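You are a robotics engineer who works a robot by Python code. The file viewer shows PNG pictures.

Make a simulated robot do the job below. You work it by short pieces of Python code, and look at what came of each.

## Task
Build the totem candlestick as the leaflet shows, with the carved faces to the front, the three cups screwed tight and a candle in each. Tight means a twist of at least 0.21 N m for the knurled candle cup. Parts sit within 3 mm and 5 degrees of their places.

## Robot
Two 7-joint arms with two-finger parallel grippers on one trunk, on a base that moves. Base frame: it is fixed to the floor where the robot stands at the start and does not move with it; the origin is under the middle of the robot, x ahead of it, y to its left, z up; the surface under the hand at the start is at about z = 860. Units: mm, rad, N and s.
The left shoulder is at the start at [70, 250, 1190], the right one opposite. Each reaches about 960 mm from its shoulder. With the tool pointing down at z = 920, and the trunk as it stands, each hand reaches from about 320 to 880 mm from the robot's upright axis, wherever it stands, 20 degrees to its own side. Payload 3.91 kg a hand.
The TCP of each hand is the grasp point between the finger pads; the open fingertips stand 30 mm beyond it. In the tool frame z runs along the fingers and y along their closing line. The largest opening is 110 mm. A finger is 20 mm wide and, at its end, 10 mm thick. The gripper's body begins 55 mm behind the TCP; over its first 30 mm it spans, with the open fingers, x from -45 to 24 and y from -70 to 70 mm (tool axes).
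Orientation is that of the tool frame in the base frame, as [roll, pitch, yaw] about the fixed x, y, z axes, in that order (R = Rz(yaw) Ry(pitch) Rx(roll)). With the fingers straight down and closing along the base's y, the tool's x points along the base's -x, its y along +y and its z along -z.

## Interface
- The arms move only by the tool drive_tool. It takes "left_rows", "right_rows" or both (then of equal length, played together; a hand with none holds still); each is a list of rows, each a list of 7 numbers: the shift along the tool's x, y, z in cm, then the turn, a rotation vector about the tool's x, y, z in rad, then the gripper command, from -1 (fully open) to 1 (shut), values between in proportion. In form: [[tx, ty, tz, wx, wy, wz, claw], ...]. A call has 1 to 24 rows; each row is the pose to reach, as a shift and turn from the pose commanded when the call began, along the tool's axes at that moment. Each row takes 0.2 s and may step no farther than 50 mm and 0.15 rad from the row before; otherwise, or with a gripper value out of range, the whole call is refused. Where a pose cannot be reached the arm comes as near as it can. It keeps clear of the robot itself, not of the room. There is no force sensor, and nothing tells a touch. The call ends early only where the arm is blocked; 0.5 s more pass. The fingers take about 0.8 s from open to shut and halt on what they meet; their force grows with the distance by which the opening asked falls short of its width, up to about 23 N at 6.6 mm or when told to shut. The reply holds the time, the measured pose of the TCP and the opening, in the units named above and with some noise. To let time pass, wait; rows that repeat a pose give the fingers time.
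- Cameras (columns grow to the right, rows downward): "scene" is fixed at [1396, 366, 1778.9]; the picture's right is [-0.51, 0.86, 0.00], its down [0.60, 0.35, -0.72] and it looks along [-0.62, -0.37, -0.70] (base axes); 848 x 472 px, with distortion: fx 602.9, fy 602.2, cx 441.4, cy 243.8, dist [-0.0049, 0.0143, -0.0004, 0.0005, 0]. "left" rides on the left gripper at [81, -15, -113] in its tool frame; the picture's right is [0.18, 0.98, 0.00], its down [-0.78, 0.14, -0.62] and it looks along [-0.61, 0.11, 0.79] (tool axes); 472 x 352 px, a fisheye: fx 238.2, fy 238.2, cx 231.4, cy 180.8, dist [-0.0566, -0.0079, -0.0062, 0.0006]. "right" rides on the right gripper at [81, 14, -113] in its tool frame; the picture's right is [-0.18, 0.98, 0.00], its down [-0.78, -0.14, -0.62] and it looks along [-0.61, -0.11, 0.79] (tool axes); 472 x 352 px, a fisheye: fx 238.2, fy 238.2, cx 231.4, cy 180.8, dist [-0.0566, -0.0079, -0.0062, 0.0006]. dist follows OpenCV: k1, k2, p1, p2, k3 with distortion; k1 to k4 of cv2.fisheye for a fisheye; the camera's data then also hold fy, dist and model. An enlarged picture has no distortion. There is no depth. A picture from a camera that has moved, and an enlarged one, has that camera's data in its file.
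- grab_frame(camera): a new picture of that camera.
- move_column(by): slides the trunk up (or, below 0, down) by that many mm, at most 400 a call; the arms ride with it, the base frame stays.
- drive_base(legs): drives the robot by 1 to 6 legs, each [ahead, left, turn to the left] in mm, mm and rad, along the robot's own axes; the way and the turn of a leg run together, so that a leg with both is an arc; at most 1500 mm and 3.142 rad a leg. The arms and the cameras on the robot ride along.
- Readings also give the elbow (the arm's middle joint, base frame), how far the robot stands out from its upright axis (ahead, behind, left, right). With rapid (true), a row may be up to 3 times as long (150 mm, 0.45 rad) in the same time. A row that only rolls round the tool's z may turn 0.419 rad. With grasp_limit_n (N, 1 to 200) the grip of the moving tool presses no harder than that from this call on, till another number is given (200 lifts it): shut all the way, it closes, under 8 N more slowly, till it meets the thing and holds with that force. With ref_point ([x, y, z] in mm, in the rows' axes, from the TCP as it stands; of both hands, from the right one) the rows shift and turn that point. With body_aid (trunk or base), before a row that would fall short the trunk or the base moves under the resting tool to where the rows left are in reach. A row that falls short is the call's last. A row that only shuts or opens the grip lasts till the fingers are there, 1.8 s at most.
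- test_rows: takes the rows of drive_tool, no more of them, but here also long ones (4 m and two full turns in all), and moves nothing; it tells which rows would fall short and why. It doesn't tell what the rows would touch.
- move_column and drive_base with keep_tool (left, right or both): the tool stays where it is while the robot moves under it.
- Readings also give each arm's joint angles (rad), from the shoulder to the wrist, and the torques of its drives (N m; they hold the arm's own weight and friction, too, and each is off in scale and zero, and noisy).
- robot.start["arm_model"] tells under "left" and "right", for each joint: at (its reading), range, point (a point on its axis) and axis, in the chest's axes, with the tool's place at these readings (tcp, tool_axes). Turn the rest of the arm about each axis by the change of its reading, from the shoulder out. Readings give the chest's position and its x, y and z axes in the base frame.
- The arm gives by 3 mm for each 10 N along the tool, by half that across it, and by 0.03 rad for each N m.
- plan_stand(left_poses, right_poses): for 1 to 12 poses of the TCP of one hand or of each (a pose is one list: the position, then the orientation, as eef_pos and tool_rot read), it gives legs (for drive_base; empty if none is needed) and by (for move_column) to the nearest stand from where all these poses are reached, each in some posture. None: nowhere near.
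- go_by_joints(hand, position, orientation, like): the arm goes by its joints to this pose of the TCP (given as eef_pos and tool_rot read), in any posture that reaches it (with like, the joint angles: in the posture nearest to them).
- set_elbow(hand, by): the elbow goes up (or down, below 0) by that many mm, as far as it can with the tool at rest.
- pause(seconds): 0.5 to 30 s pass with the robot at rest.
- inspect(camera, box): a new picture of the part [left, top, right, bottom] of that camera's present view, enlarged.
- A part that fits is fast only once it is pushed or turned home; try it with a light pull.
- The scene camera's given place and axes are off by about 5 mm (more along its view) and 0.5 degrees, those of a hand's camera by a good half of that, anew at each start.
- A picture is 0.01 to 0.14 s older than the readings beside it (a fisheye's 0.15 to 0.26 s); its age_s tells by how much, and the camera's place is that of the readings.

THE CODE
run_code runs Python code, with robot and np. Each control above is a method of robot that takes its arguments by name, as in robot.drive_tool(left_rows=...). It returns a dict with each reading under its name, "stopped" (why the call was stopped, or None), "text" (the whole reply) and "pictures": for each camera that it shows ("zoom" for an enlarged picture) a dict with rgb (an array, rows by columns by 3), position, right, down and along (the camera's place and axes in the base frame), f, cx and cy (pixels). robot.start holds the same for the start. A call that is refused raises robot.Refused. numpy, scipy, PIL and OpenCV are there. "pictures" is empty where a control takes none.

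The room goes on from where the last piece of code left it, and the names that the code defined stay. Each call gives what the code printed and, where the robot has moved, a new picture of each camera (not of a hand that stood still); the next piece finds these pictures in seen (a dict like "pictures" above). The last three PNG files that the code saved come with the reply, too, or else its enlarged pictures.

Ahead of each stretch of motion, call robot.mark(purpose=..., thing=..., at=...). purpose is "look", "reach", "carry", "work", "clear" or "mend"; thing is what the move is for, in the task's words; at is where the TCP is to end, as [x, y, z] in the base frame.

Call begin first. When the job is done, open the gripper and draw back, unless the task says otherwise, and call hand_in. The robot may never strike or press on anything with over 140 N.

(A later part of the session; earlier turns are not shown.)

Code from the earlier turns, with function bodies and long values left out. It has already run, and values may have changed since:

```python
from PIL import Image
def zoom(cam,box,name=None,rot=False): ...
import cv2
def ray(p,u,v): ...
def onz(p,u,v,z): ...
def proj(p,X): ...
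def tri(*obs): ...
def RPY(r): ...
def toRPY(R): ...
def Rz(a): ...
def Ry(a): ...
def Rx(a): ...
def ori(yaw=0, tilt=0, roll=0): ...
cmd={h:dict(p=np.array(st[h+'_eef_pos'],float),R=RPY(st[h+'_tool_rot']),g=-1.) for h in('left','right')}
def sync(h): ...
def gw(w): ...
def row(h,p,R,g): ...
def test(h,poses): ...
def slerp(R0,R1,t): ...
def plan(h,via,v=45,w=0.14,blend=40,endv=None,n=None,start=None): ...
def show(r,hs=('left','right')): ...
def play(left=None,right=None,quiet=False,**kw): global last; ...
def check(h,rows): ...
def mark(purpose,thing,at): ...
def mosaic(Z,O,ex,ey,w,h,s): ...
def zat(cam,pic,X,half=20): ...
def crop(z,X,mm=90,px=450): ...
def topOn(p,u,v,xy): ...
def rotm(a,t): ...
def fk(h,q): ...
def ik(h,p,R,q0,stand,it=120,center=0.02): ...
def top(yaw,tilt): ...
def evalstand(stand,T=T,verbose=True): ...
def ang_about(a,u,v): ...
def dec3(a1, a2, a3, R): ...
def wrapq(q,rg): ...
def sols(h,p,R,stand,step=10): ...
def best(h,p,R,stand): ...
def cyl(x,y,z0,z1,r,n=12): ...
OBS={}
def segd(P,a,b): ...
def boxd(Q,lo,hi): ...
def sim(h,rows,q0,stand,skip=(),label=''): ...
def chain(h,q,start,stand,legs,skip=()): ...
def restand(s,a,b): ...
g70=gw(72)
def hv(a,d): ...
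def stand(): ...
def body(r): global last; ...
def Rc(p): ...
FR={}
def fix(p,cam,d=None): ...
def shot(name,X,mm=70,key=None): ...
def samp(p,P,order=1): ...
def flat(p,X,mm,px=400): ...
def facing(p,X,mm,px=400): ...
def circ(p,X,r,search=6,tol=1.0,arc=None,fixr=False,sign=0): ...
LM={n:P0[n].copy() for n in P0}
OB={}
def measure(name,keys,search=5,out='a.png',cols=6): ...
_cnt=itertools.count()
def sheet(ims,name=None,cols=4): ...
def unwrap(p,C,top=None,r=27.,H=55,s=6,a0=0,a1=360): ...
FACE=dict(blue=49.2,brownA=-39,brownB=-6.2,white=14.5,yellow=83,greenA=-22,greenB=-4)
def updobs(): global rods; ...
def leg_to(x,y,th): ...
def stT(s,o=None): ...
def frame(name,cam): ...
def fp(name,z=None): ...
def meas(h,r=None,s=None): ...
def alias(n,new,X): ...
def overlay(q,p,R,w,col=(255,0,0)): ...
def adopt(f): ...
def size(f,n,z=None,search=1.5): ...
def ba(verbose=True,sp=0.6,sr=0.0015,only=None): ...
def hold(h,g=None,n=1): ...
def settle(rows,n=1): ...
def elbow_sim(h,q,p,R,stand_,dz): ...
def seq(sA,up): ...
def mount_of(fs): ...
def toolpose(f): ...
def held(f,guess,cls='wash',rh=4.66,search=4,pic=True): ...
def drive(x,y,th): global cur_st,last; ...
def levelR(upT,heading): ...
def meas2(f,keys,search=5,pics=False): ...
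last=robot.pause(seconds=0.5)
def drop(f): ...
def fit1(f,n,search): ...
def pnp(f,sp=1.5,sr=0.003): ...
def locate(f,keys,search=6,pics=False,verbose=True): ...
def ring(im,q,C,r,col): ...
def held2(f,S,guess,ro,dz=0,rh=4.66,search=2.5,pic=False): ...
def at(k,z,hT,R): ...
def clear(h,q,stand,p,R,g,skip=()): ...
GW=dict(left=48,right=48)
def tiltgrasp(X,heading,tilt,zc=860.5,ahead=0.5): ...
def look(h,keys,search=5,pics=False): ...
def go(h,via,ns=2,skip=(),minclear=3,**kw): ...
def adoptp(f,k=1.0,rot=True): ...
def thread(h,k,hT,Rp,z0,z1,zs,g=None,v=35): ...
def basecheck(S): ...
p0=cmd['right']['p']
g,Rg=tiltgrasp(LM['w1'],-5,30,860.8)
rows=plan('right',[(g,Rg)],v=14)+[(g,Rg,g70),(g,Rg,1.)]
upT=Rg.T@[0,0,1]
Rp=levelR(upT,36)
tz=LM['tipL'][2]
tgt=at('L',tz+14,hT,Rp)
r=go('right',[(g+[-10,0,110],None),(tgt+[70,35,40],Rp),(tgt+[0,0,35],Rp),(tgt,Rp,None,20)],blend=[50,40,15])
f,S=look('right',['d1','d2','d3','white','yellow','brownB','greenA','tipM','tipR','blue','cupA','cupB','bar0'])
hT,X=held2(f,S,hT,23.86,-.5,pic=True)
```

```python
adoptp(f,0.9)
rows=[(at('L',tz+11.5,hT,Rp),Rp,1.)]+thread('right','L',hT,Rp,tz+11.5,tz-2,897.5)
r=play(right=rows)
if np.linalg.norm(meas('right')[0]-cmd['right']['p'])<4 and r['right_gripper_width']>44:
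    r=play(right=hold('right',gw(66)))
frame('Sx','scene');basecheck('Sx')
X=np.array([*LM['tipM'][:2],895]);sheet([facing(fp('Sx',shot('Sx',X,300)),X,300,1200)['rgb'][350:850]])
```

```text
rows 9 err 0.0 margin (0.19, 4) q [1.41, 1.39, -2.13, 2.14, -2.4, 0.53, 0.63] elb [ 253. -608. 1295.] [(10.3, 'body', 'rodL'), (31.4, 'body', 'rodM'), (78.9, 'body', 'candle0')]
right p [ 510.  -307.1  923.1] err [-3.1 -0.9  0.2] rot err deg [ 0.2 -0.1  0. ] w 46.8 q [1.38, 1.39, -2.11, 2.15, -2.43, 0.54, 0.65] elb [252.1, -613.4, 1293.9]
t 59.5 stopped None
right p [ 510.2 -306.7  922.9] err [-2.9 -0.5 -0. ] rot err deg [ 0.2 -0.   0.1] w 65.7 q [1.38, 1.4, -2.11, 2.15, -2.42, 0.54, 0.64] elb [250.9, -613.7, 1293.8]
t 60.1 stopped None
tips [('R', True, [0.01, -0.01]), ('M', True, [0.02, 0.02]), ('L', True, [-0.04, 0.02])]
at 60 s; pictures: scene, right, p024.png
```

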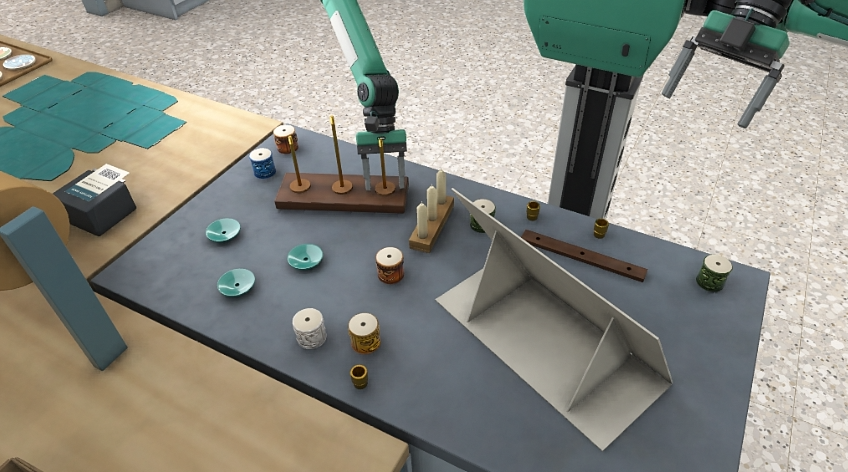

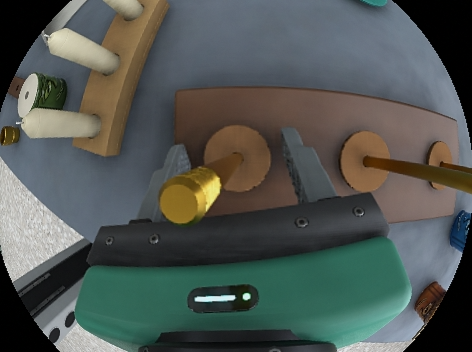

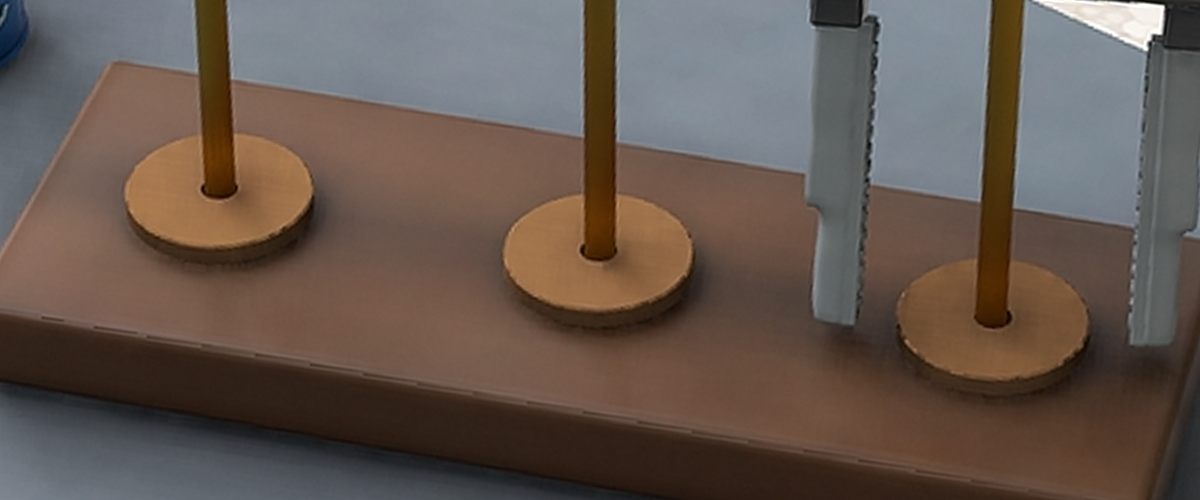

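```python
NORM=np.degrees(np.arctan2(*(LM['tipL']-LM['tipR'])[[1,0]]))-90;print(NORM)
g78=gw(78)
g,Rg=tiltgrasp(LM['white'],FACE['white'],30,894,4);p0=cmd['right']['p']
mark('reach','white totem',g)
r=go('right',[([*p0[:2],1095],None),((680,-250,1085),None,g78),(g+[0,0,85],Rg),(g+[0,0,35],Rg,None,30)],blend=[22,60,40])
f,S=look('right',['white','yellow','cupC','d3','d1','d2'])
def yawpic(p,C,a0=-100,a1=160,r=26.6,marks=()):
    im=unwrap(p,C,r=r,a0=a0,a1=a1)
    for a in range(int(np.ceil(a0/10))*10,int(a1),10):
        x=int((a-a0)/0.4);cv2.line(im,(x,0),(x,8),(255,255,0),1)
        if a%30==0: cv2.putText(im,str(a),(x-10,22),0,0.45,(255,255,0),1)
    for a in marks:
        x=int(round((a-a0)/0.4))
        for y in range(30,im.shape[0],12): cv2.line(im,(x,y),(x,y+4),(255,0,0),1)
    return im
ims=[]
for n in('white','yellow'):
    ims.append(yawpic(fp(f,shot(f,LM[n]-[0,0,25],110)),LM[n],-180,180,marks=[FACE[n]+90*k for k in(-3,-2,-1,0,1)]))
    ims.append(yawpic(fp('S',FR['S']['Z'][n+'_full']),LM[n],-180,180,marks=[FACE[n]+90*k for k in(-3,-2,-1,0,1)]))
sheet(ims,cols=2)
```

```text
27.168516096340625
 rows 16 err 0.0 margin (0.18, 4) q [1.4, 0.47, -1.85, 0.85, -1.62, 0.7, 0.32] elb [ 506. -358. 1255.] [(10.4, 'body', 'rodL'), (17.1, 'fing', 'white'), (28.2, 'fing', 'yellow')]
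right p [ 913.5 -196.3  957. ] err [-2.1 -1.  -3. ] rot err deg [-0.2 -0.1  0.2] w 77.7 q [1.41, 0.49, -1.85, 0.9, -1.66, 0.7, 0.36] elb [501.9, -369.4, 1254.1]
t 64.4 stopped None
r24 used ['white', 'yellow', 'cupC', 'd3', 'd1'] missed ['d2'] cost 1.0 d [-0.8 -1.1 -0.9] [0.0, 0.06, 0.01]
r24 pose-cmd [-2.   0.2 -2.4] [-0.15, -0.0, 0.11]
at 64 s; pictures: scene, right, p025.png
```

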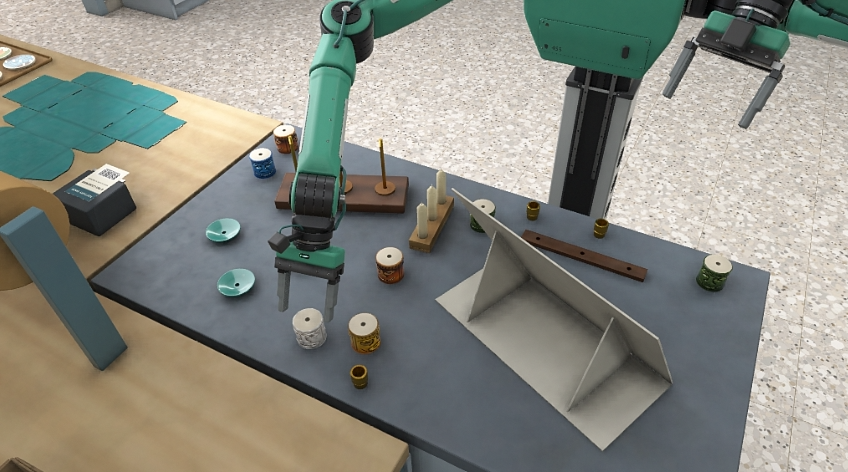

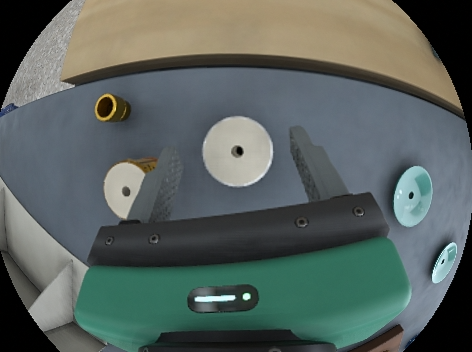

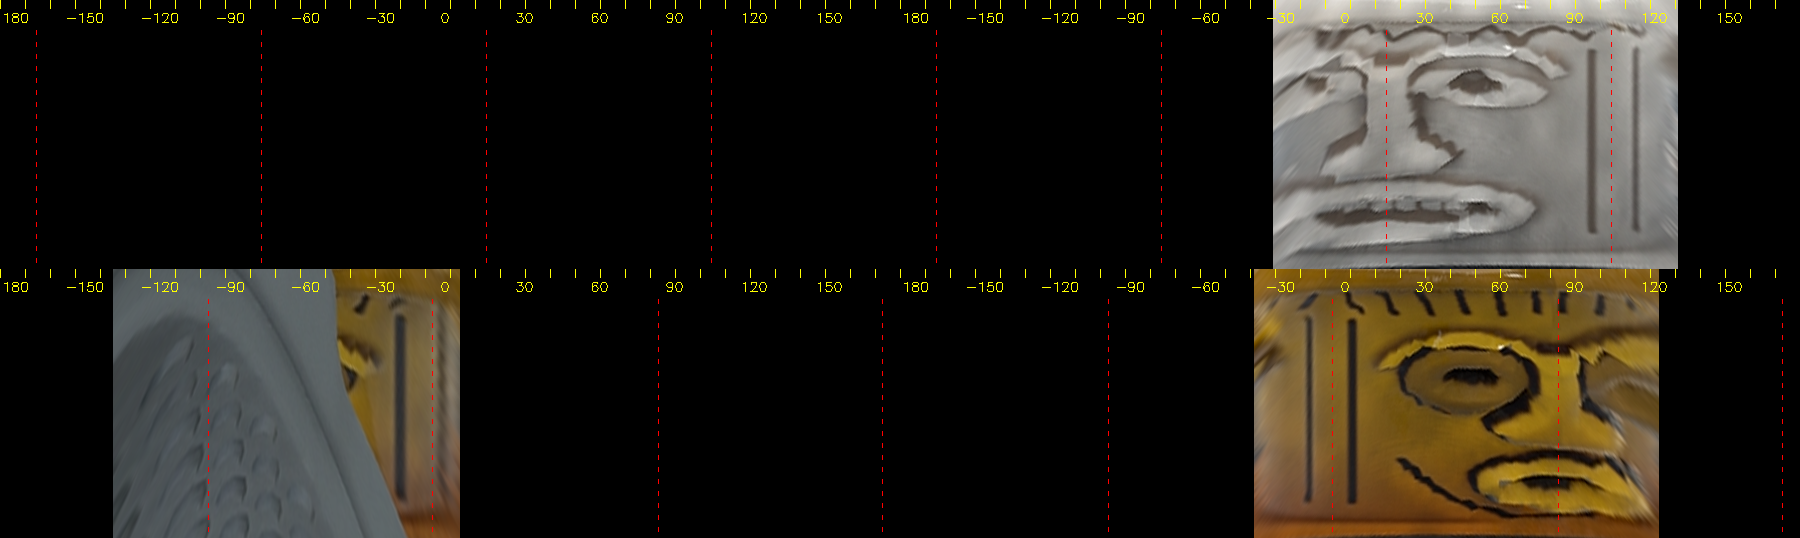

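```python
FACE.update(white=16.5,yellow=81.7)
ba(False);adoptp(f,0.8);updobs()
g,Rg=tiltgrasp(LM['white'],FACE['white'],30,894.5,4)
rows=plan('right',[(g,Rg)],v=16)+[(g,Rg,g78),(g,Rg,1.)]
r=play(right=rows,grasp_limit_n=18)
assert 49<r['right_gripper_width']<58
GW['right']=54
f0,S0_=look('right',['yellow','cupC','d3','d1'])
pg,Rgm=toolpose(f0);upT=Rgm.T@[0,0,1];faceT=Rgm.T@hv(FACE['white'],1)
hT=Rgm.T@(LM['white']-pg);hT[1]=0;print(hT)
def placeR(upT,faceT,a):
    u=upT/np.linalg.norm(upT);fx=faceT-u*(u@faceT);fx/=np.linalg.norm(fx)
    return np.stack([hv(a,1),np.cross([0,0,1],hv(a,1)),[0,0,1]],1)@np.stack([fx,np.cross(u,fx),u],1).T
Rp=placeR(upT,faceT,NORM);tz=LM['tipM'][2];tgt=at('M',tz+55+9,hT,Rp)
OBS.pop('white')
mark('carry','white totem',at('M',950,hT,Rp))
r=go('right',[(g+[-5,0,110],None,None,35),(tgt+[80,40,35],Rp),(tgt+[0,0,30],Rp),(tgt,Rp,None,18)],blend=[50,40,14])
f,S=look('right',['d1','d2','d3','yellow','brownB','greenA','tipL','tipR','blue','brownA','cupA','cupB','bar0'])
p,R=toolpose(f);X=p+R@hT;print(X,proj(fp(S),X))
```

```text
right p [ 914.8 -195.3  925.3] err [-0.8  0.3 -0.2] rot err deg [0.2 0.2 0.1] w 54.6 q [1.35, 0.46, -1.82, 0.81, -1.61, 0.67, 0.24] elb [499.8, -354.8, 1232.2]
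t 66.7 stopped None
r25 used ['yellow', 'cupC', 'd3', 'd1'] missed [] cost 0.4 d [ 0.2 -0.3  0.6] [0.02, -0.0, 0.11]
r25 pose-cmd [ 0.1 -0.2  0.2] [0.14, 0.21, 0.07]
[ 3.8  0.  14.1]
 rows 16 err 0.0 margin (0.35, 4) q [1.87, 1.66, -1.84, 2.16, -1.63, 1.09, 0.12] elb [ 152. -627. 1308.] [(34.7, 'fing', 'yellow'), (49.1, 'fing', 'rodM'), (91.2, 'fing', 'cupC')]
right p [ 554.6 -394.3 1157.1] err [-0.6  1.  -1. ] rot err deg [ 0.1  0.1 -0.1] w 54.6 q [1.77, 1.67, -1.74, 2.17, -1.63, 1.09, 0.14] elb [154.2, -629.6, 1309.1]
t 71.5 stopped None
r26 used ['d1', 'd2', 'brownB', 'greenA', 'tipR', 'blue', 'cupA', 'cupB', 'bar0'] missed ['tipL', 'brownA'] cost 0.6 d [-0.3 -0.5 -0.6] [0.03, -0.1, 0.02]
r26 pose-cmd [ 0.6  0.3 -0.6] [0.22, 0.1, -0.11]
[ 564.9 -390.2 1147.3] [327.6  89.3]
at 72 s; pictures: scene, right, 394_zoom.png, 395_zoom.png, 396_zoom.png
```

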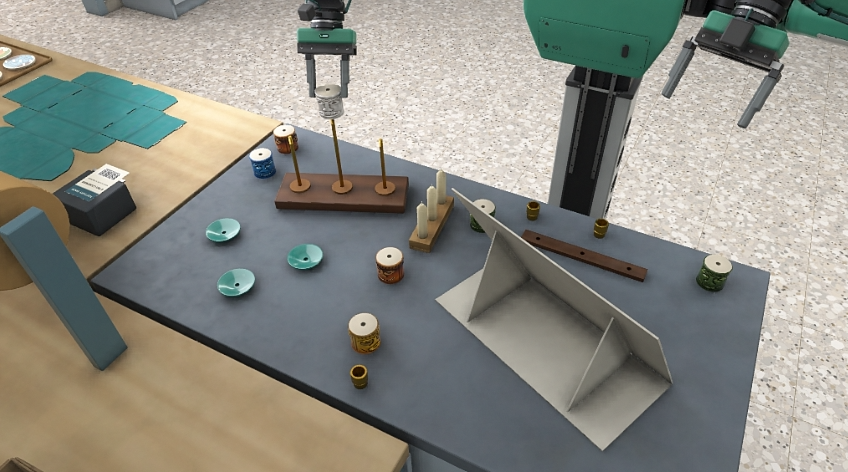

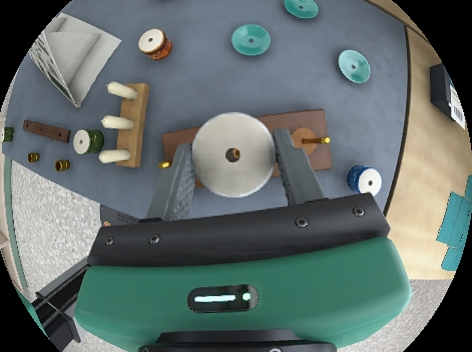

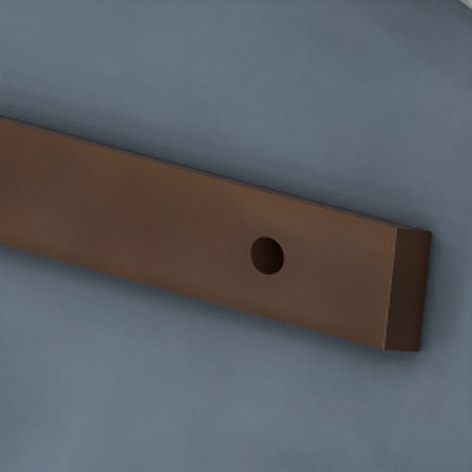

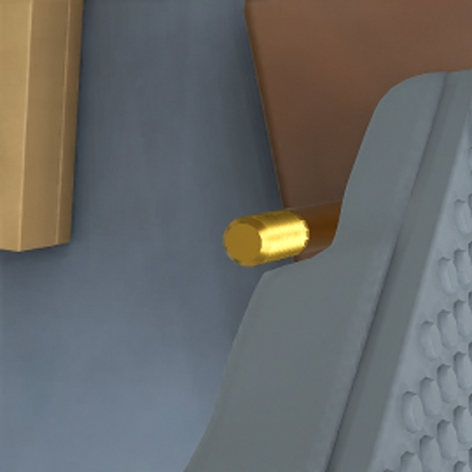

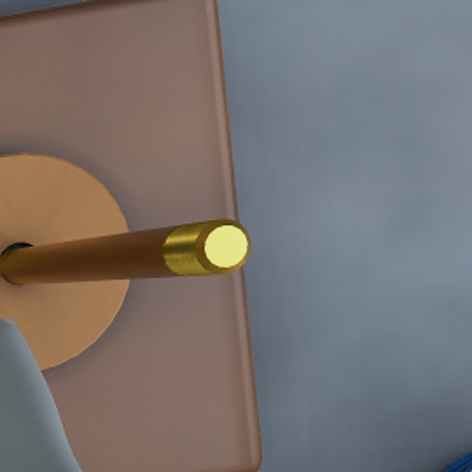

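```python
def heldtot(f,S,hT,k,face=None,H=55):
    p,R=toolpose(f);X=p+R@hT;q=fp(f,shot(f,X,36));q2=fp(S,shot(S,X-[0,0,30],110))
    C,r,e,sh,im=circ(q,X,4.66,2.5,tol=0.3);C2,r2,e2,sh2,im2=circ(q2,X,4.66,4,tol=0.3)
    Y,d=tri((q,*proj(q,C)),(q2,*proj(q2,C2)));print('top',np.round(R.T@(Y-p),2).tolist(),'miss %.2f r %.2f (%.2f) %.2f (%.2f)'%(d[0],r,sh,r2,sh2),'off',Y-LM['tip'+k])
    B=Y-[0,0,H];v=(Y-q['position'])[:2];a=np.degrees(np.arctan2(v[1],v[0]))
    Cb,rb,eb,shb,imb=circ(q,B,4.66,1.5,arc=(a-42,a+42),fixr=True);print('bottom hole vs top',(Cb-B)[:2],'(%.2f)'%shb,'off',Cb-LM['tip'+k])
    c=crop(q,Y,16,480);i1=c['rgb'].copy();ring(i1,c,Y,4.66,(255,0,0));ring(i1,c,Cb,4.66,(0,255,0));ring(i1,c,LM['tip'+k]-[0,0,1.5],4,(0,255,255))
    c=facing(q2,Y-[0,0,30],100,480);i2=c['rgb'].copy();ring(i2,c,Y,25.47,(255,0,0));ring(i2,c,B+[0,0,1],27.4,(0,255,0))
    i3=yawpic(q2,Y,-40,130,26.3,marks=[NORM,NORM+81,NORM+99]);i3=cv2.resize(i3,None,fx=1.78,fy=1.78,interpolation=cv2.INTER_CUBIC)
    Image.fromarray(np.hstack([i1,i2,np.vstack([i3,np.zeros((480,i3.shape[1],3),np.uint8)])[:480]])).save('p%03d.png'%next(_cnt))
    return R.T@(Y-p),R.T@(Cb-p),Y,q2
hT,bT,Y,q2=heldtot(f,S,hT,'M')
```

```text
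top [4.27, -0.49, 14.31] miss 0.11 r 4.68 (1.00) 4.65 (1.00) off [ 0.8  1.  63.4]
bottom hole vs top [-0.2 -0.3] (0.89) off [0.6 0.7 8.4]
at 72 s; pictures: p026.png
```

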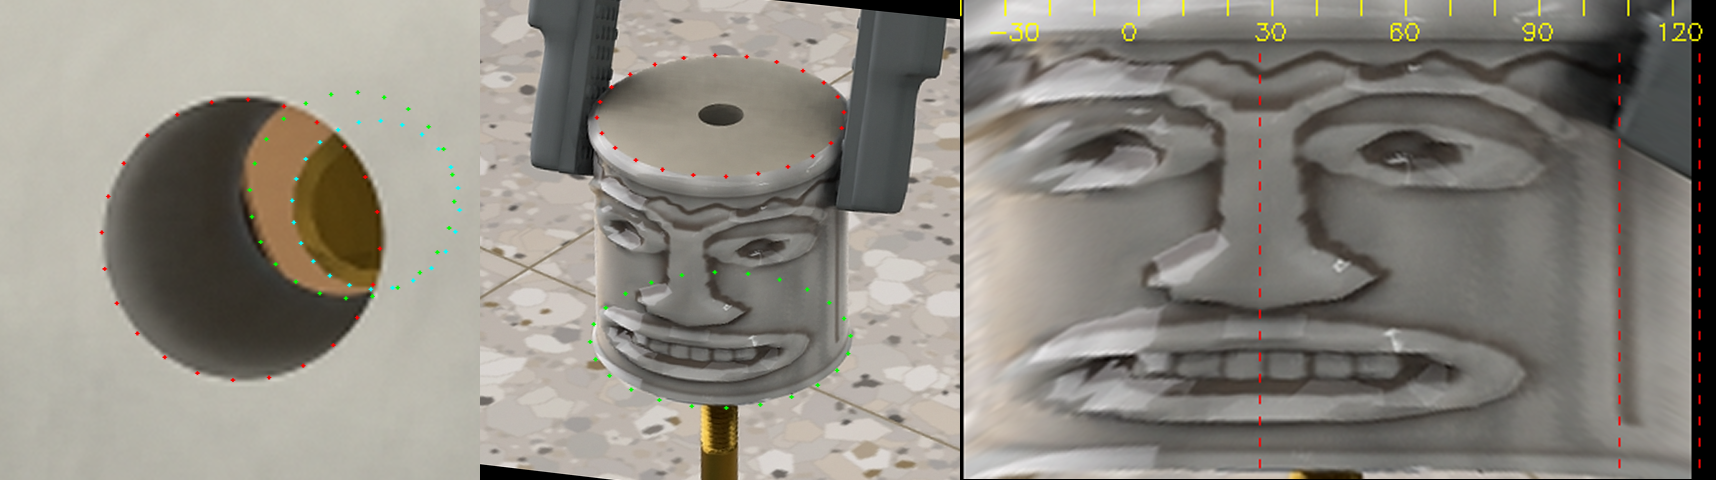

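```python
adoptp(f,0.9)
Rp=Rz(-0.8)@Rp;mT=(hT+bT)/2+upT*27.5
rows=[(at('M',tz+61,mT,Rp),Rp,1.)]+thread('right','M',mT,Rp,tz+61,tz+45,951)
r=play(right=settle(rows,1))
f,S=look('right',['d1','d2','brownB','greenA','tipL','tipR','blue'])
basecheck(S)
def onrod(S,k,z,pic=True):
    X=np.array([*LM['tip'+k][:2],z]);q2=fp(S,shot(S,X-[0,0,28],110))
    C,r,e,sh,im=circ(q2,X,25.47,2.5,tol=0.3);o=q2['position'];v=(o-X)[:2];L=np.linalg.norm(v);v/=L
    print('top ring off',(C-X)[:2],'(%.2f)'%sh,'-> height %.1f'%(z-((C-X)[:2]@v)*(o[2]-z)/L),'side %.1f'%np.cross(v,(C-X)[:2]))
    c=facing(q2,X-[0,0,28],100,480);i3=cv2.resize(yawpic(q2,C,-40,130,26.3,marks=[NORM,NORM+81,NORM+99]),None,fx=1.78,fy=1.78,interpolation=cv2.INTER_CUBIC)
    im=np.hstack([c['rgb'],np.vstack([i3,np.zeros((480,i3.shape[1],3),np.uint8)])[:480]])
    if pic: Image.fromarray(im).save('p%03d.png'%next(_cnt))
    return im
onrod(S,'M',950);
```

```text
rows 11 err 0.0 margin (0.35, 4) q [1.49, 1.52, -2.06, 2.02, -2.02, 0.57, 0.33] elb [ 204. -621. 1308.] [(13.6, 'body', 'rodM'), (37.1, 'body', 'rodL'), (37.2, 'body', 'rodR')]
right p [ 552.  -395.2  960.8] err [-2.9  0.4 -0.5] rot err deg [-0.1 -0.1  0.2] w 54.6 q [1.42, 1.54, -1.97, 2.05, -2.04, 0.58, 0.34] elb [199.3, -625.1, 1305.4]
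t 74.6 stopped None
r27 used ['d1', 'greenA', 'tipL', 'tipR', 'blue'] missed [] cost 3.6 d [ 1.3 -0.7  0.7] [0.02, -0.05, -0.06]
r27 pose-cmd [-1.3 -0.1  1. ] [0.02, -0.03, 0.17]
tips [('R', True, [0.01, -0.0]), ('M', True, [0.01, 0.01]), ('L', True, [0.03, 0.02])]
top ring off [ 1.6 -0.4] (0.58) -> height 949.3 side -1.4
at 75 s; pictures: scene, right, p027.png
```

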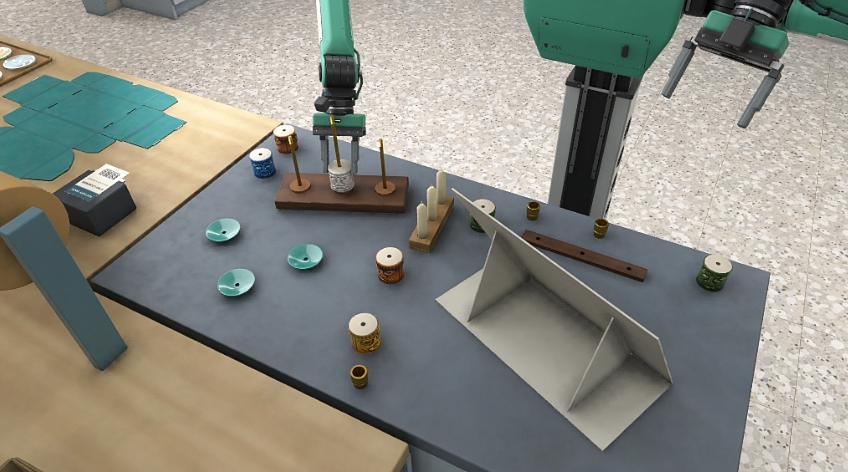

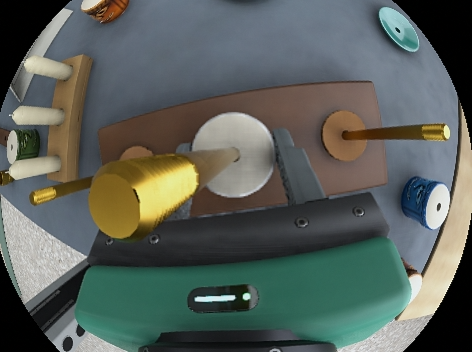

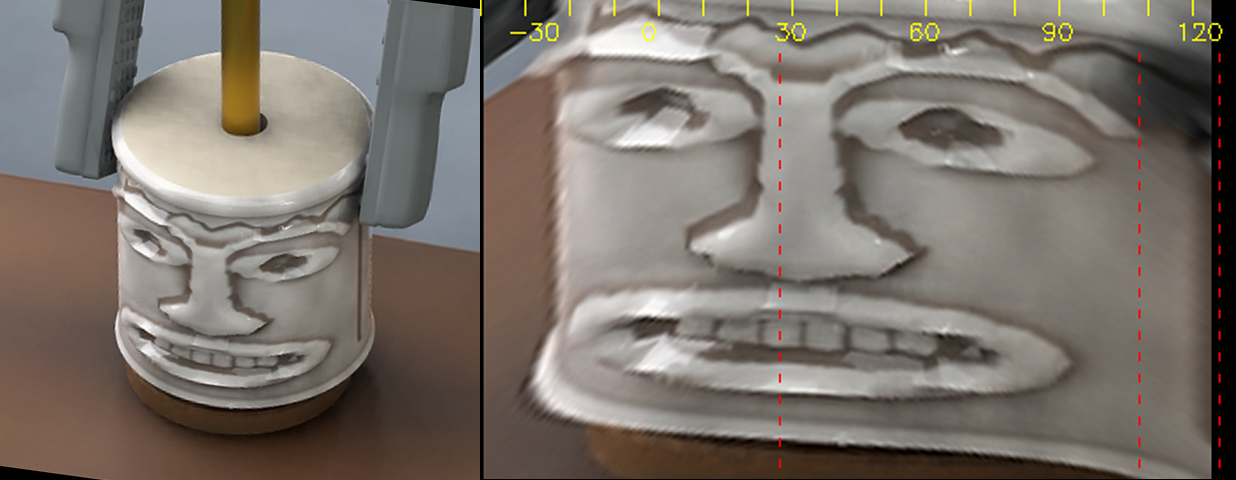

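```python
p,R=toolpose(f);X=p+R@hT;print(X-[*LM['tipM'][:2],950]);drop(f)
def facepic(S,X):
    q2=fp(S,shot(S,X-[0,0,28],110));c=facing(q2,X-[0,0,28],100,480);i2=c['rgb'].copy();ring(i2,c,X,25.47,(255,0,0))
    i3=cv2.resize(yawpic(q2,X,-40,130,26.3,marks=[NORM,NORM+81,NORM+99]),None,fx=1.78,fy=1.78,interpolation=cv2.INTER_CUBIC)
    return np.hstack([i2,np.vstack([i3,np.zeros((480,i3.shape[1],3),np.uint8)])[:480]])
a=facepic(S,X)
c=cmd['right'];p1=c['p']+[0.7,0,-1.8]
r=play(right=[(p1,c['R'],1.),(p1,c['R'],1.),(p1,c['R'],g78)])
frame('Sx','scene');sheet([a,facepic('Sx',np.array([*LM['tipM'][:2],950]))],cols=1)
```

```text
[-1.3  0.2  2. ]
right p [ 553.6 -395.8  959.7] err [-2.  -0.2  0.2] rot err deg [-0.   0.1  0.2] w 78.8 q [1.41, 1.53, -1.97, 2.04, -2.04, 0.58, 0.34] elb [204.1, -621.8, 1308.1]
t 75.4 stopped None
at 75 s; pictures: scene, right, p028.png
```

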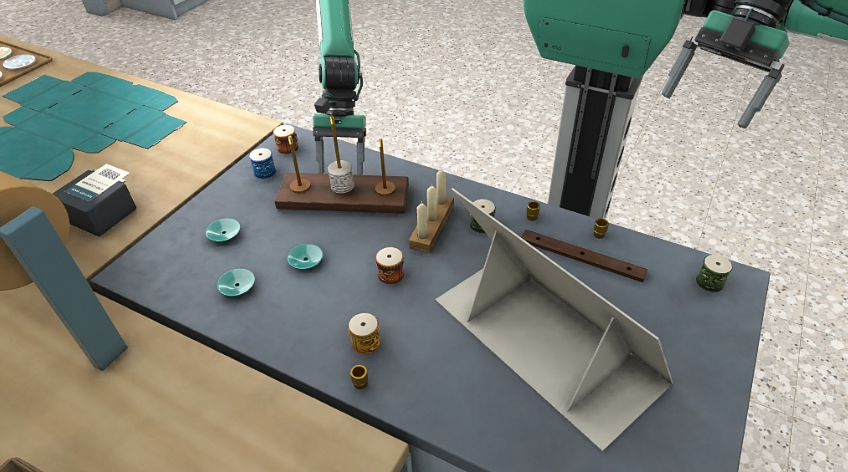

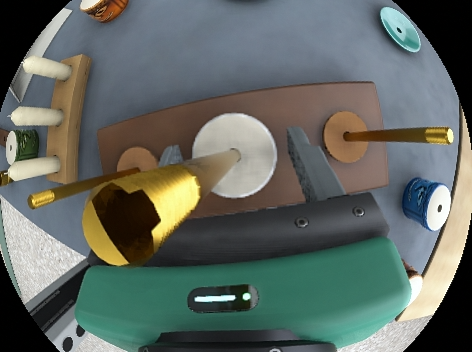

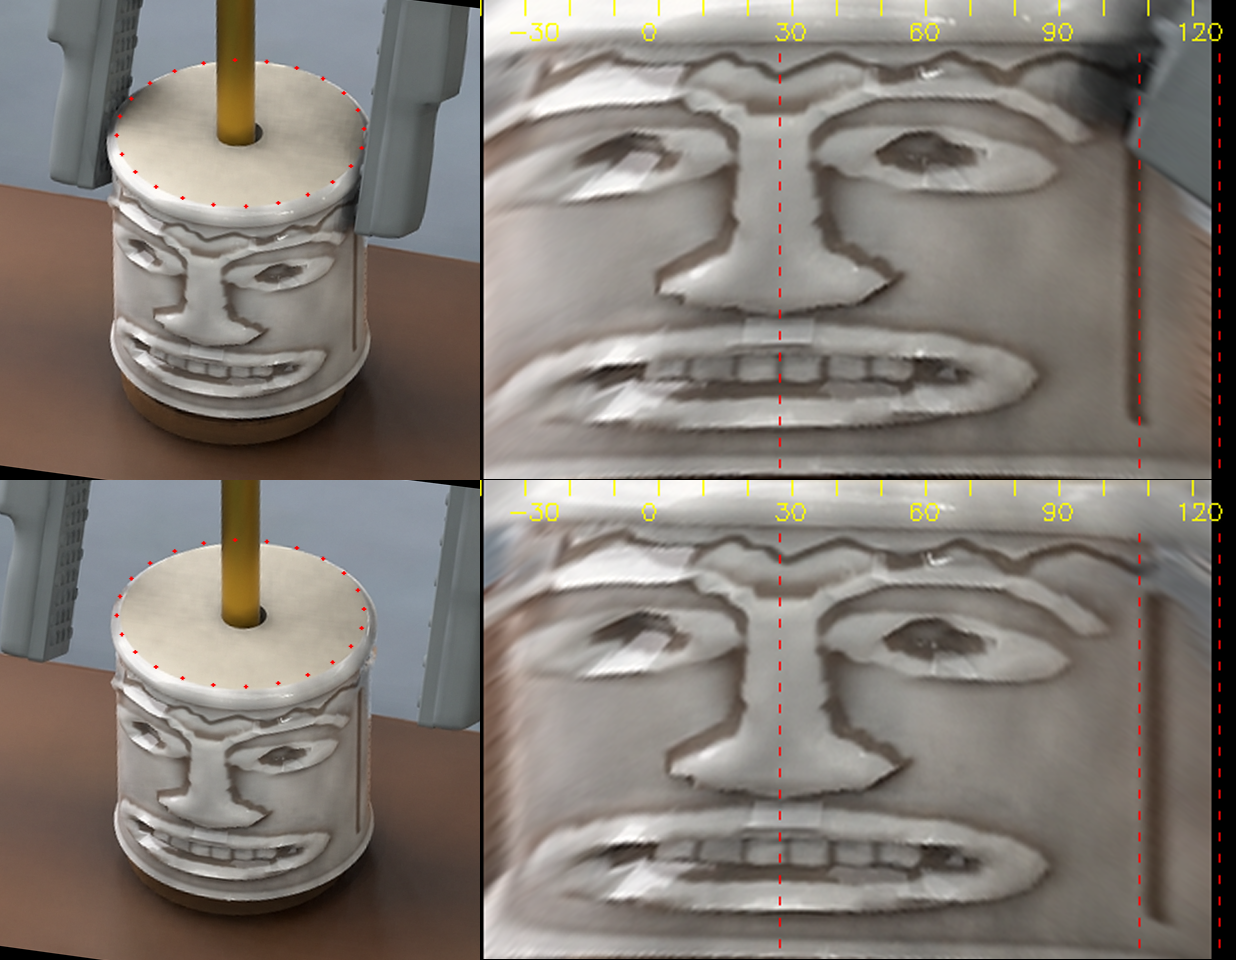

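```python
OBS['white']=cyl(*LM['tipM'][:2],895,950,29,24)
OBS['plate']=np.array([LM['tipM']*[1,1,0]+hv(NORM+90,a)+hv(NORM,b)+[0,0,889] for a in np.arange(-150,151,10) for b in np.arange(-55,56,10)])
sync('left')
gA,RA=tiltgrasp(LM['greenA'],FACE['greenA'],30,894.5,4);gB,RB=tiltgrasp(LM['greenB'],FACE['greenB'],30,894.5,4)
pR_,RR_=tiltgrasp(LM['tipR'],NORM,30,929.5,4);pL_,RL_=tiltgrasp(LM['tipL'],NORM,30,929.5,4)
p0=cmd['right']['p']
viaR=[([*p0[:2],1145],None),((620,-260,1125),top(10,30)),(gA+[15,-10,130],RA),(gA+[0,0,35],RA,None,30)]
chain('right',last['right_joint angles'],cmd['right'],stand(),[('greenA',viaR),('down',[(gA,None)]),('toR',[(gA+[10,0,150],None,1),((650,-250,1110),top(10,30)),((690,-440,1130),RR_),(pR_+[0,0,170],RR_),(pR_+[0,0,140],RR_)]),('down',[(pR_,None)])])
c=cmd['left'];print(c['p'],last['left_joint angles'])
viaL=[((490,380,1170),ori(-8,15,-90),None),(gB+[0,0,90],RB,g78),(gB+[0,0,35],RB,None,30)]
chain('left',last['left_joint angles'],c,stand(),[('greenB',viaL),('down',[(gB,None)]),('toL',[(gB+[20,-20,130],None,1),((490,100,1100),top(10,30)),(pL_+[0,60,185],RL_),(pL_+[0,0,170],RL_),(pL_+[0,0,140],RL_)]),('down',[(pL_,None)])]);
```

```text
greenA rows 17 err 0.0 margin (0.17, 4) q [1.27, 0.49, -1.9, 2.22, -2.47, 1.72, 2.3] elb [ 490. -370. 1207.] [(9.6, 'fing', 'white'), (13.0, 'body', 'rodM'), (17.4, 'fing', 'greenA')]
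down rows 1 err 0.0 margin (0.33, 6) q [1.22, 0.48, -1.94, 2.16, -2.53, 1.68, 2.3] elb [ 485. -367. 1189.] [(9.5, 'fing', 'greenA'), (47.2, 'fing', 'candle0'), (59.0, 'body', 'cupA')]
toR rows 17 err 0.0 margin (0.18, 4) q [1.62, 1.63, -1.77, 1.87, -1.52, 0.92, -0.18] elb [ 163. -626. 1316.] [(3.6, 'fing', 'greenA'), (46.9, 'fing', 'rodR'), (52.2, 'fing', 'candle0')]
down rows 5 err 0.0 margin (0.61, 3) q [1.44, 1.51, -1.96, 1.75, -1.56, 0.54, -0.2] elb [ 207. -620. 1307.] [(13.8, 'body', 'rodR'), (29.6, 'fing', 'white'), (37.1, 'body', 'rodM')]
[ 507.   310.7 1317. ] [1.693, 1.182, -1.192, 2.321, -1.681, 1.456, -2.314]
greenB rows 27 err 0.0 margin (0.06, 4) q [0.98, 1.54, -1.7, 2.38, -2.68, 0.81, 1.13] elb [  81.  671. 1298.] [(16.6, 'fing', 'greenB'), (185.2, 'fing', 'cupB'), (238.8, 'fing', 'leaflet')]
down rows 1 err 0.0 margin (0.07, 5) q [0.93, 1.48, -1.74, 2.31, -2.79, 0.78, 1.21] elb [  98.  670. 1284.] [(7.7, 'fing', 'greenB'), (178.1, 'fing', 'cupB'), (244.9, 'fing', 'leaflet')]
toL rows 21 err 275.4 margin (0.02, 4) q [1.39, -0.38, -1.58, 1.07, -2.2, 1.85, 2.04] elb [ 461.  135. 1254.] [(3.1, 'fing', 'greenB'), (45.5, 'fing', 'rodL'), (58.2, 'fing', 'rodM')]
down rows 5 err 289.3 margin (0.02, 2) q [1.02, -0.38, -1.64, 0.93, -2.56, 1.75, 1.97] elb [ 413.  131. 1129.] [(11.5, 'wrist', 'rodL'), (31.0, 'fore', 'candle1'), (32.6, 'fing', 'white')]
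at 75 s; pictures: none, as the robot has not moved
```

```python
mark('reach','green totem',gA)
r=go('right',viaR,blend=[22,70,45])
f,S=look('right',['greenA','cupA','cupB','bar0','bar1','brownB','d2','tipL','tipM'])
ims=[]
for ff,z in(('r9',FR['r9']['Z']['greenA']),('r23',FR['r23']['Z']['greenA']),('r2',FR['r2']['Z']['greenA'])):
    ims.append(yawpic(fp(ff,z),LM['greenA'],-200,20,26.3,marks=[FACE['greenA']+k for k in(-180,-99,-81,0)]))
sheet(ims,cols=3)
```

```text
rows 17 err 0.0 margin (0.17, 4) q [1.27, 0.49, -1.9, 2.22, -2.47, 1.73, 2.3] elb [ 490. -370. 1206.] [(9.6, 'fing', 'white'), (13.0, 'body', 'rodM'), (17.4, 'fing', 'greenA')]
right p [476.4 -58.2 958.4] err [ 0.3  0.4 -2.1] rot err deg [0.1 0.4 0.1] w 78.8 q [1.31, 0.48, -1.94, 2.22, -2.44, 1.71, 2.33] elb [496.3, -366.1, 1218.1]
t 79.9 stopped None
r28 used ['greenA'] missed ['cupA', 'cupB', 'bar0', 'bar1'] cost 1.4 d [-2.1  1.  -0.5] [-0.04, -0.09, -0.01]
r28 pose-cmd [ 0.   2.3 -0.1] [0.08, 0.31, 0.07]
Traceback (most recent call last):
  File "code58", line 5, in <module>
    for ff,z in(('r9',FR['r9']['Z']['greenA']),('r23',FR['r23']['Z']['greenA']),('r2',FR['r2']['Z']['greenA'])):
                                                                                      ~~~~~~~~~~~~~^^^^^^^^^^
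KeyError: 'greenA'
at 80 s; pictures: scene, right, 424_zoom.png, 425_zoom.png, 426_zoom.png
```

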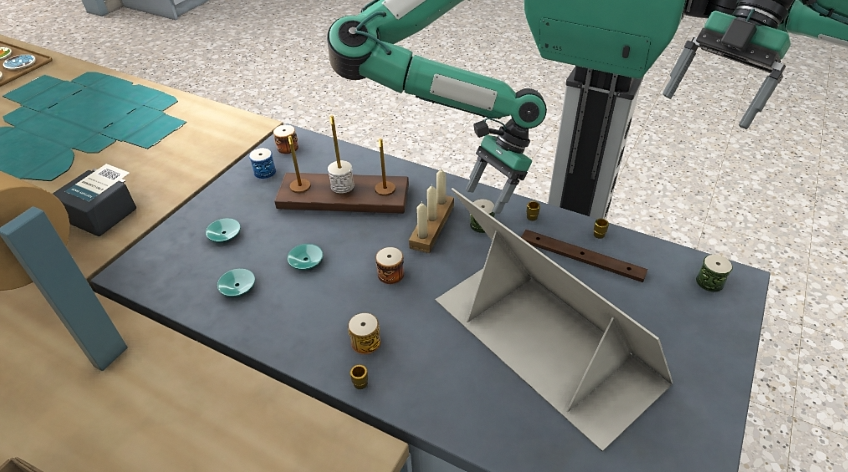

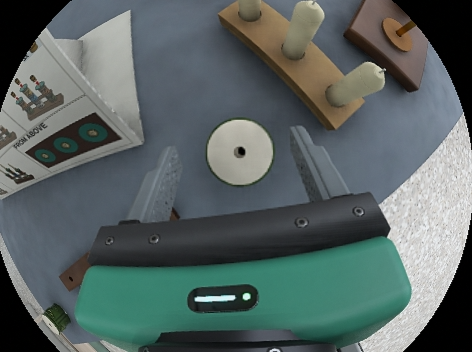

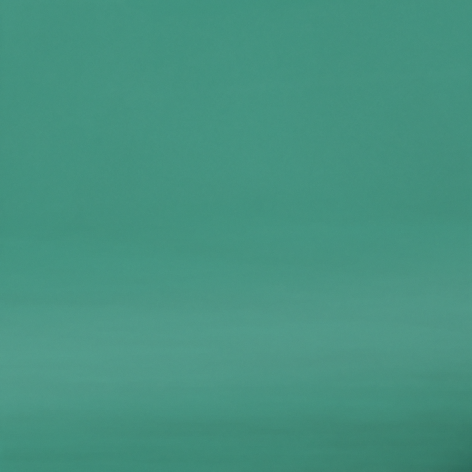

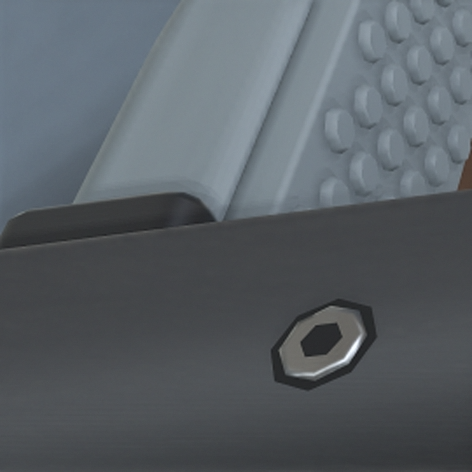

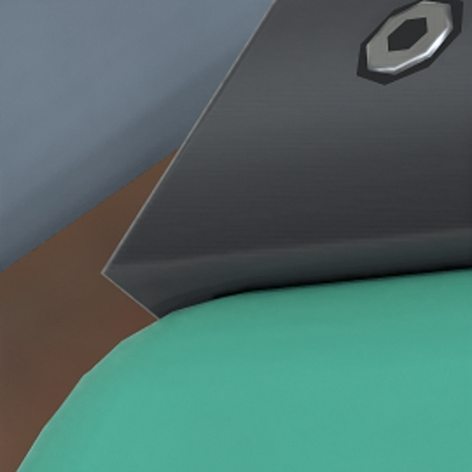

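```python
ims=[]
for ff in('r9','r23','r26'):
    ims.append(yawpic(fp(ff,FR[ff]['Z']['greenA']),LM['greenA'],-200,20,26.3,marks=[FACE['greenA']+k for k in(-180,-99,-81,0)]))
sheet(ims,cols=3)
```

```text
at 80 s; pictures: p029.png
```

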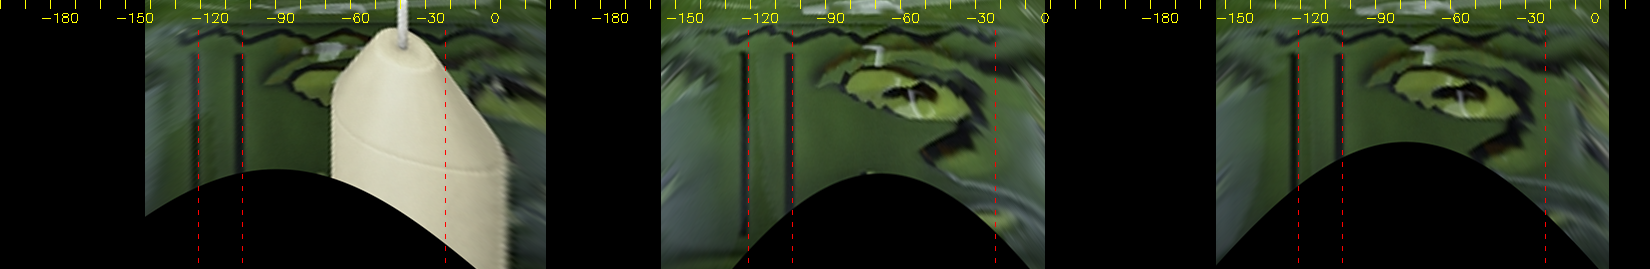

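```python
FACE['greenA']=-23.7
adoptp(f,0.9);drop(f)
def grab_tot(n,heading=None,keys=()):
    global upT,faceT,hT,g
    hd=FACE[n] if heading is None else heading
    g,Rg=tiltgrasp(LM[n],hd,30,894.5,4)
    rows=plan('right',[(g,Rg)],v=16)+[(g,Rg,cmd['right']['g']),(g,Rg,1.)]
    r=play(right=rows,grasp_limit_n=18)
    assert 49<r['right_gripper_width']<59
    frame('tmp','right');pg,Rgm=toolpose('tmp');upT=Rgm.T@[0,0,1];faceT=Rgm.T@hv(FACE[n],1)
    hT=Rg.T@(LM[n]-g);hT[1]=-0.3;OBS.pop(n)
grab_tot('greenA')
Rp=placeR(upT,faceT,NORM);tz=LM['tipR'][2];tgt=at('R',tz+55+9,hT,Rp)
mark('carry','green totem',at('R',950,hT,Rp))
r=go('right',[(g+[5,0,160],None,None,40),((650,-240,1120),top(10,30)),((700,-430,1135),Rp),(tgt+[0,0,30],Rp),(tgt,Rp,None,18)],blend=[55,70,60,14])
f,S=look('right',['d1','d2','d3','yellow','brownB','tipL','tipM','blue','cupA','cupB','bar0'])
hT,bT,Y,q2=heldtot(f,S,hT,'R')
```

```text
right p [474.6 -60.2 922.9] err [-1.6 -1.9 -2.6] rot err deg [-0.2 -0.4 -0.1] w 54.1 q [1.25, 0.46, -1.97, 2.16, -2.51, 1.69, 2.37] elb [490.4, -363.2, 1196.0]
t 82.1 stopped None
 rows 19 err 0.0 margin (0.17, 4) q [1.65, 1.64, -1.78, 1.87, -1.52, 0.92, -0.18] elb [ 161. -626. 1314.] [(48.8, 'fing', 'rodR'), (56.3, 'fing', 'rodM'), (58.1, 'fing', 'candle0')]
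right p [ 600.3 -485.2 1104.5] err [-0.5 -0.9  1.7] rot err deg [-0.2 -0.1  0.2] w 54.1 q [1.63, 1.65, -1.75, 1.89, -1.53, 0.93, -0.17] elb [158.1, -630.2, 1312.4]
t 87.3 stopped None
r29 used ['d1', 'd2', 'brownB', 'tipL', 'tipM', 'cupA', 'bar0'] missed ['blue'] cost 0.4 d [-0.8  0.2  0.2] [0.04, 0.05, -0.03]
r29 pose-cmd [ 0.2 -2.6  1.2] [-0.18, -0.11, 0.08]
top [3.27, -0.56, 12.68] miss 0.20 r 4.71 (0.99) 4.68 (1.00) off [-1.  -2.9 66. ]
bottom hole vs top [ 0.2 -0.4] (1.00) off [-0.8 -3.3 11. ]
at 87 s; pictures: scene, right, p030.png
```

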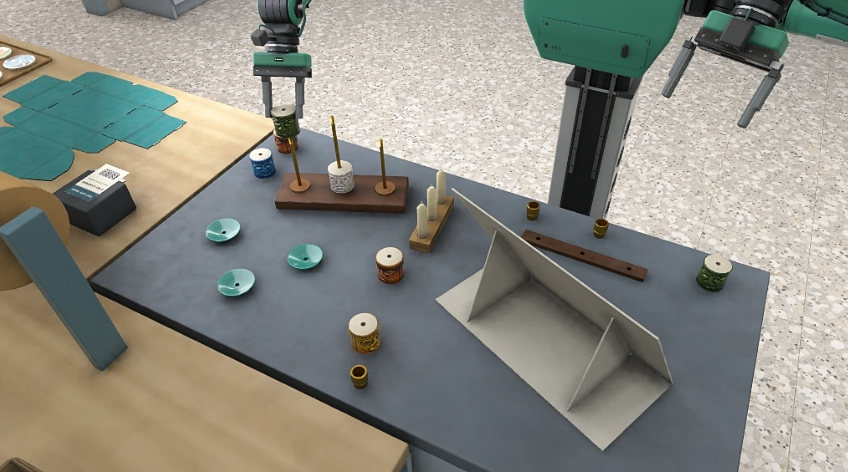

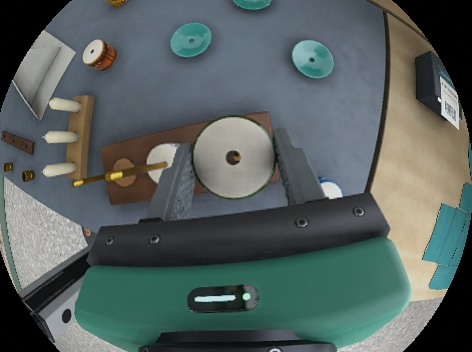

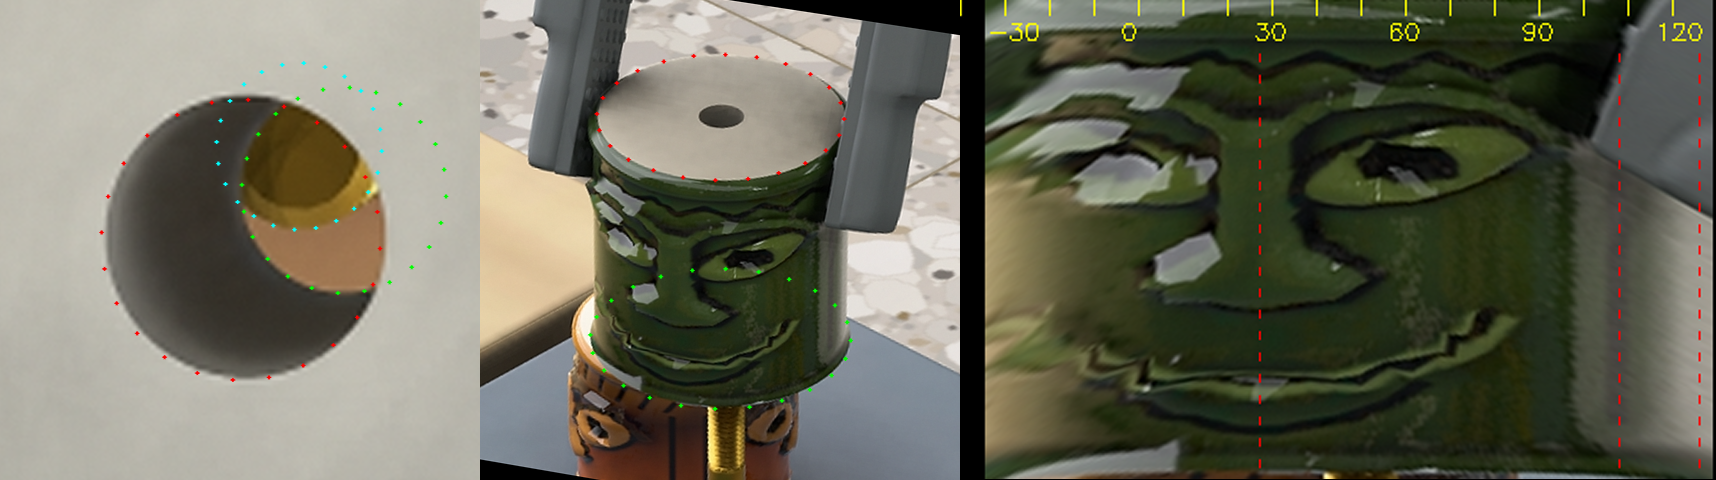

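```python
adoptp(f,1.0);mT=bT+upT*55
rows=settle([(at('R',tz+z,mT,Rp),Rp,1.) for z in(63,60.5,58.5)],2)
r=play(right=rows)
f,S=look('right',['d1','d2','d3','yellow','brownB','tipL','tipM','cupA','cupB','bar0'])
hT,bT,Y,q2=heldtot(f,S,hT,'R')
```

```text
right p [ 599.5 -483.4 1096. ] err [-2.4  0.4 -0.6] rot err deg [-0.2 -0.1  0.2] w 54.1 q [1.62, 1.65, -1.76, 1.89, -1.54, 0.9, -0.17] elb [157.2, -629.0, 1317.4]
t 88.4 stopped None
r30 used ['d1', 'd2', 'brownB', 'tipL', 'tipM', 'cupA', 'bar0'] missed [] cost 1.1 d [ 0.3 -0.2 -1.6] [0.12, 0.05, 0.01]
r30 pose-cmd [-1.5  0.8  0.5] [-0.2, -0.14, 0.1]
top [3.39, -0.39, 12.63] miss 0.02 r 4.68 (1.00) 4.66 (1.00) off [-1.4  0.9 59.2]
bottom hole vs top [ 0.1 -0.2] (1.00) off [-1.3  0.7  4.2]
at 88 s; pictures: scene, right, p031.png
```

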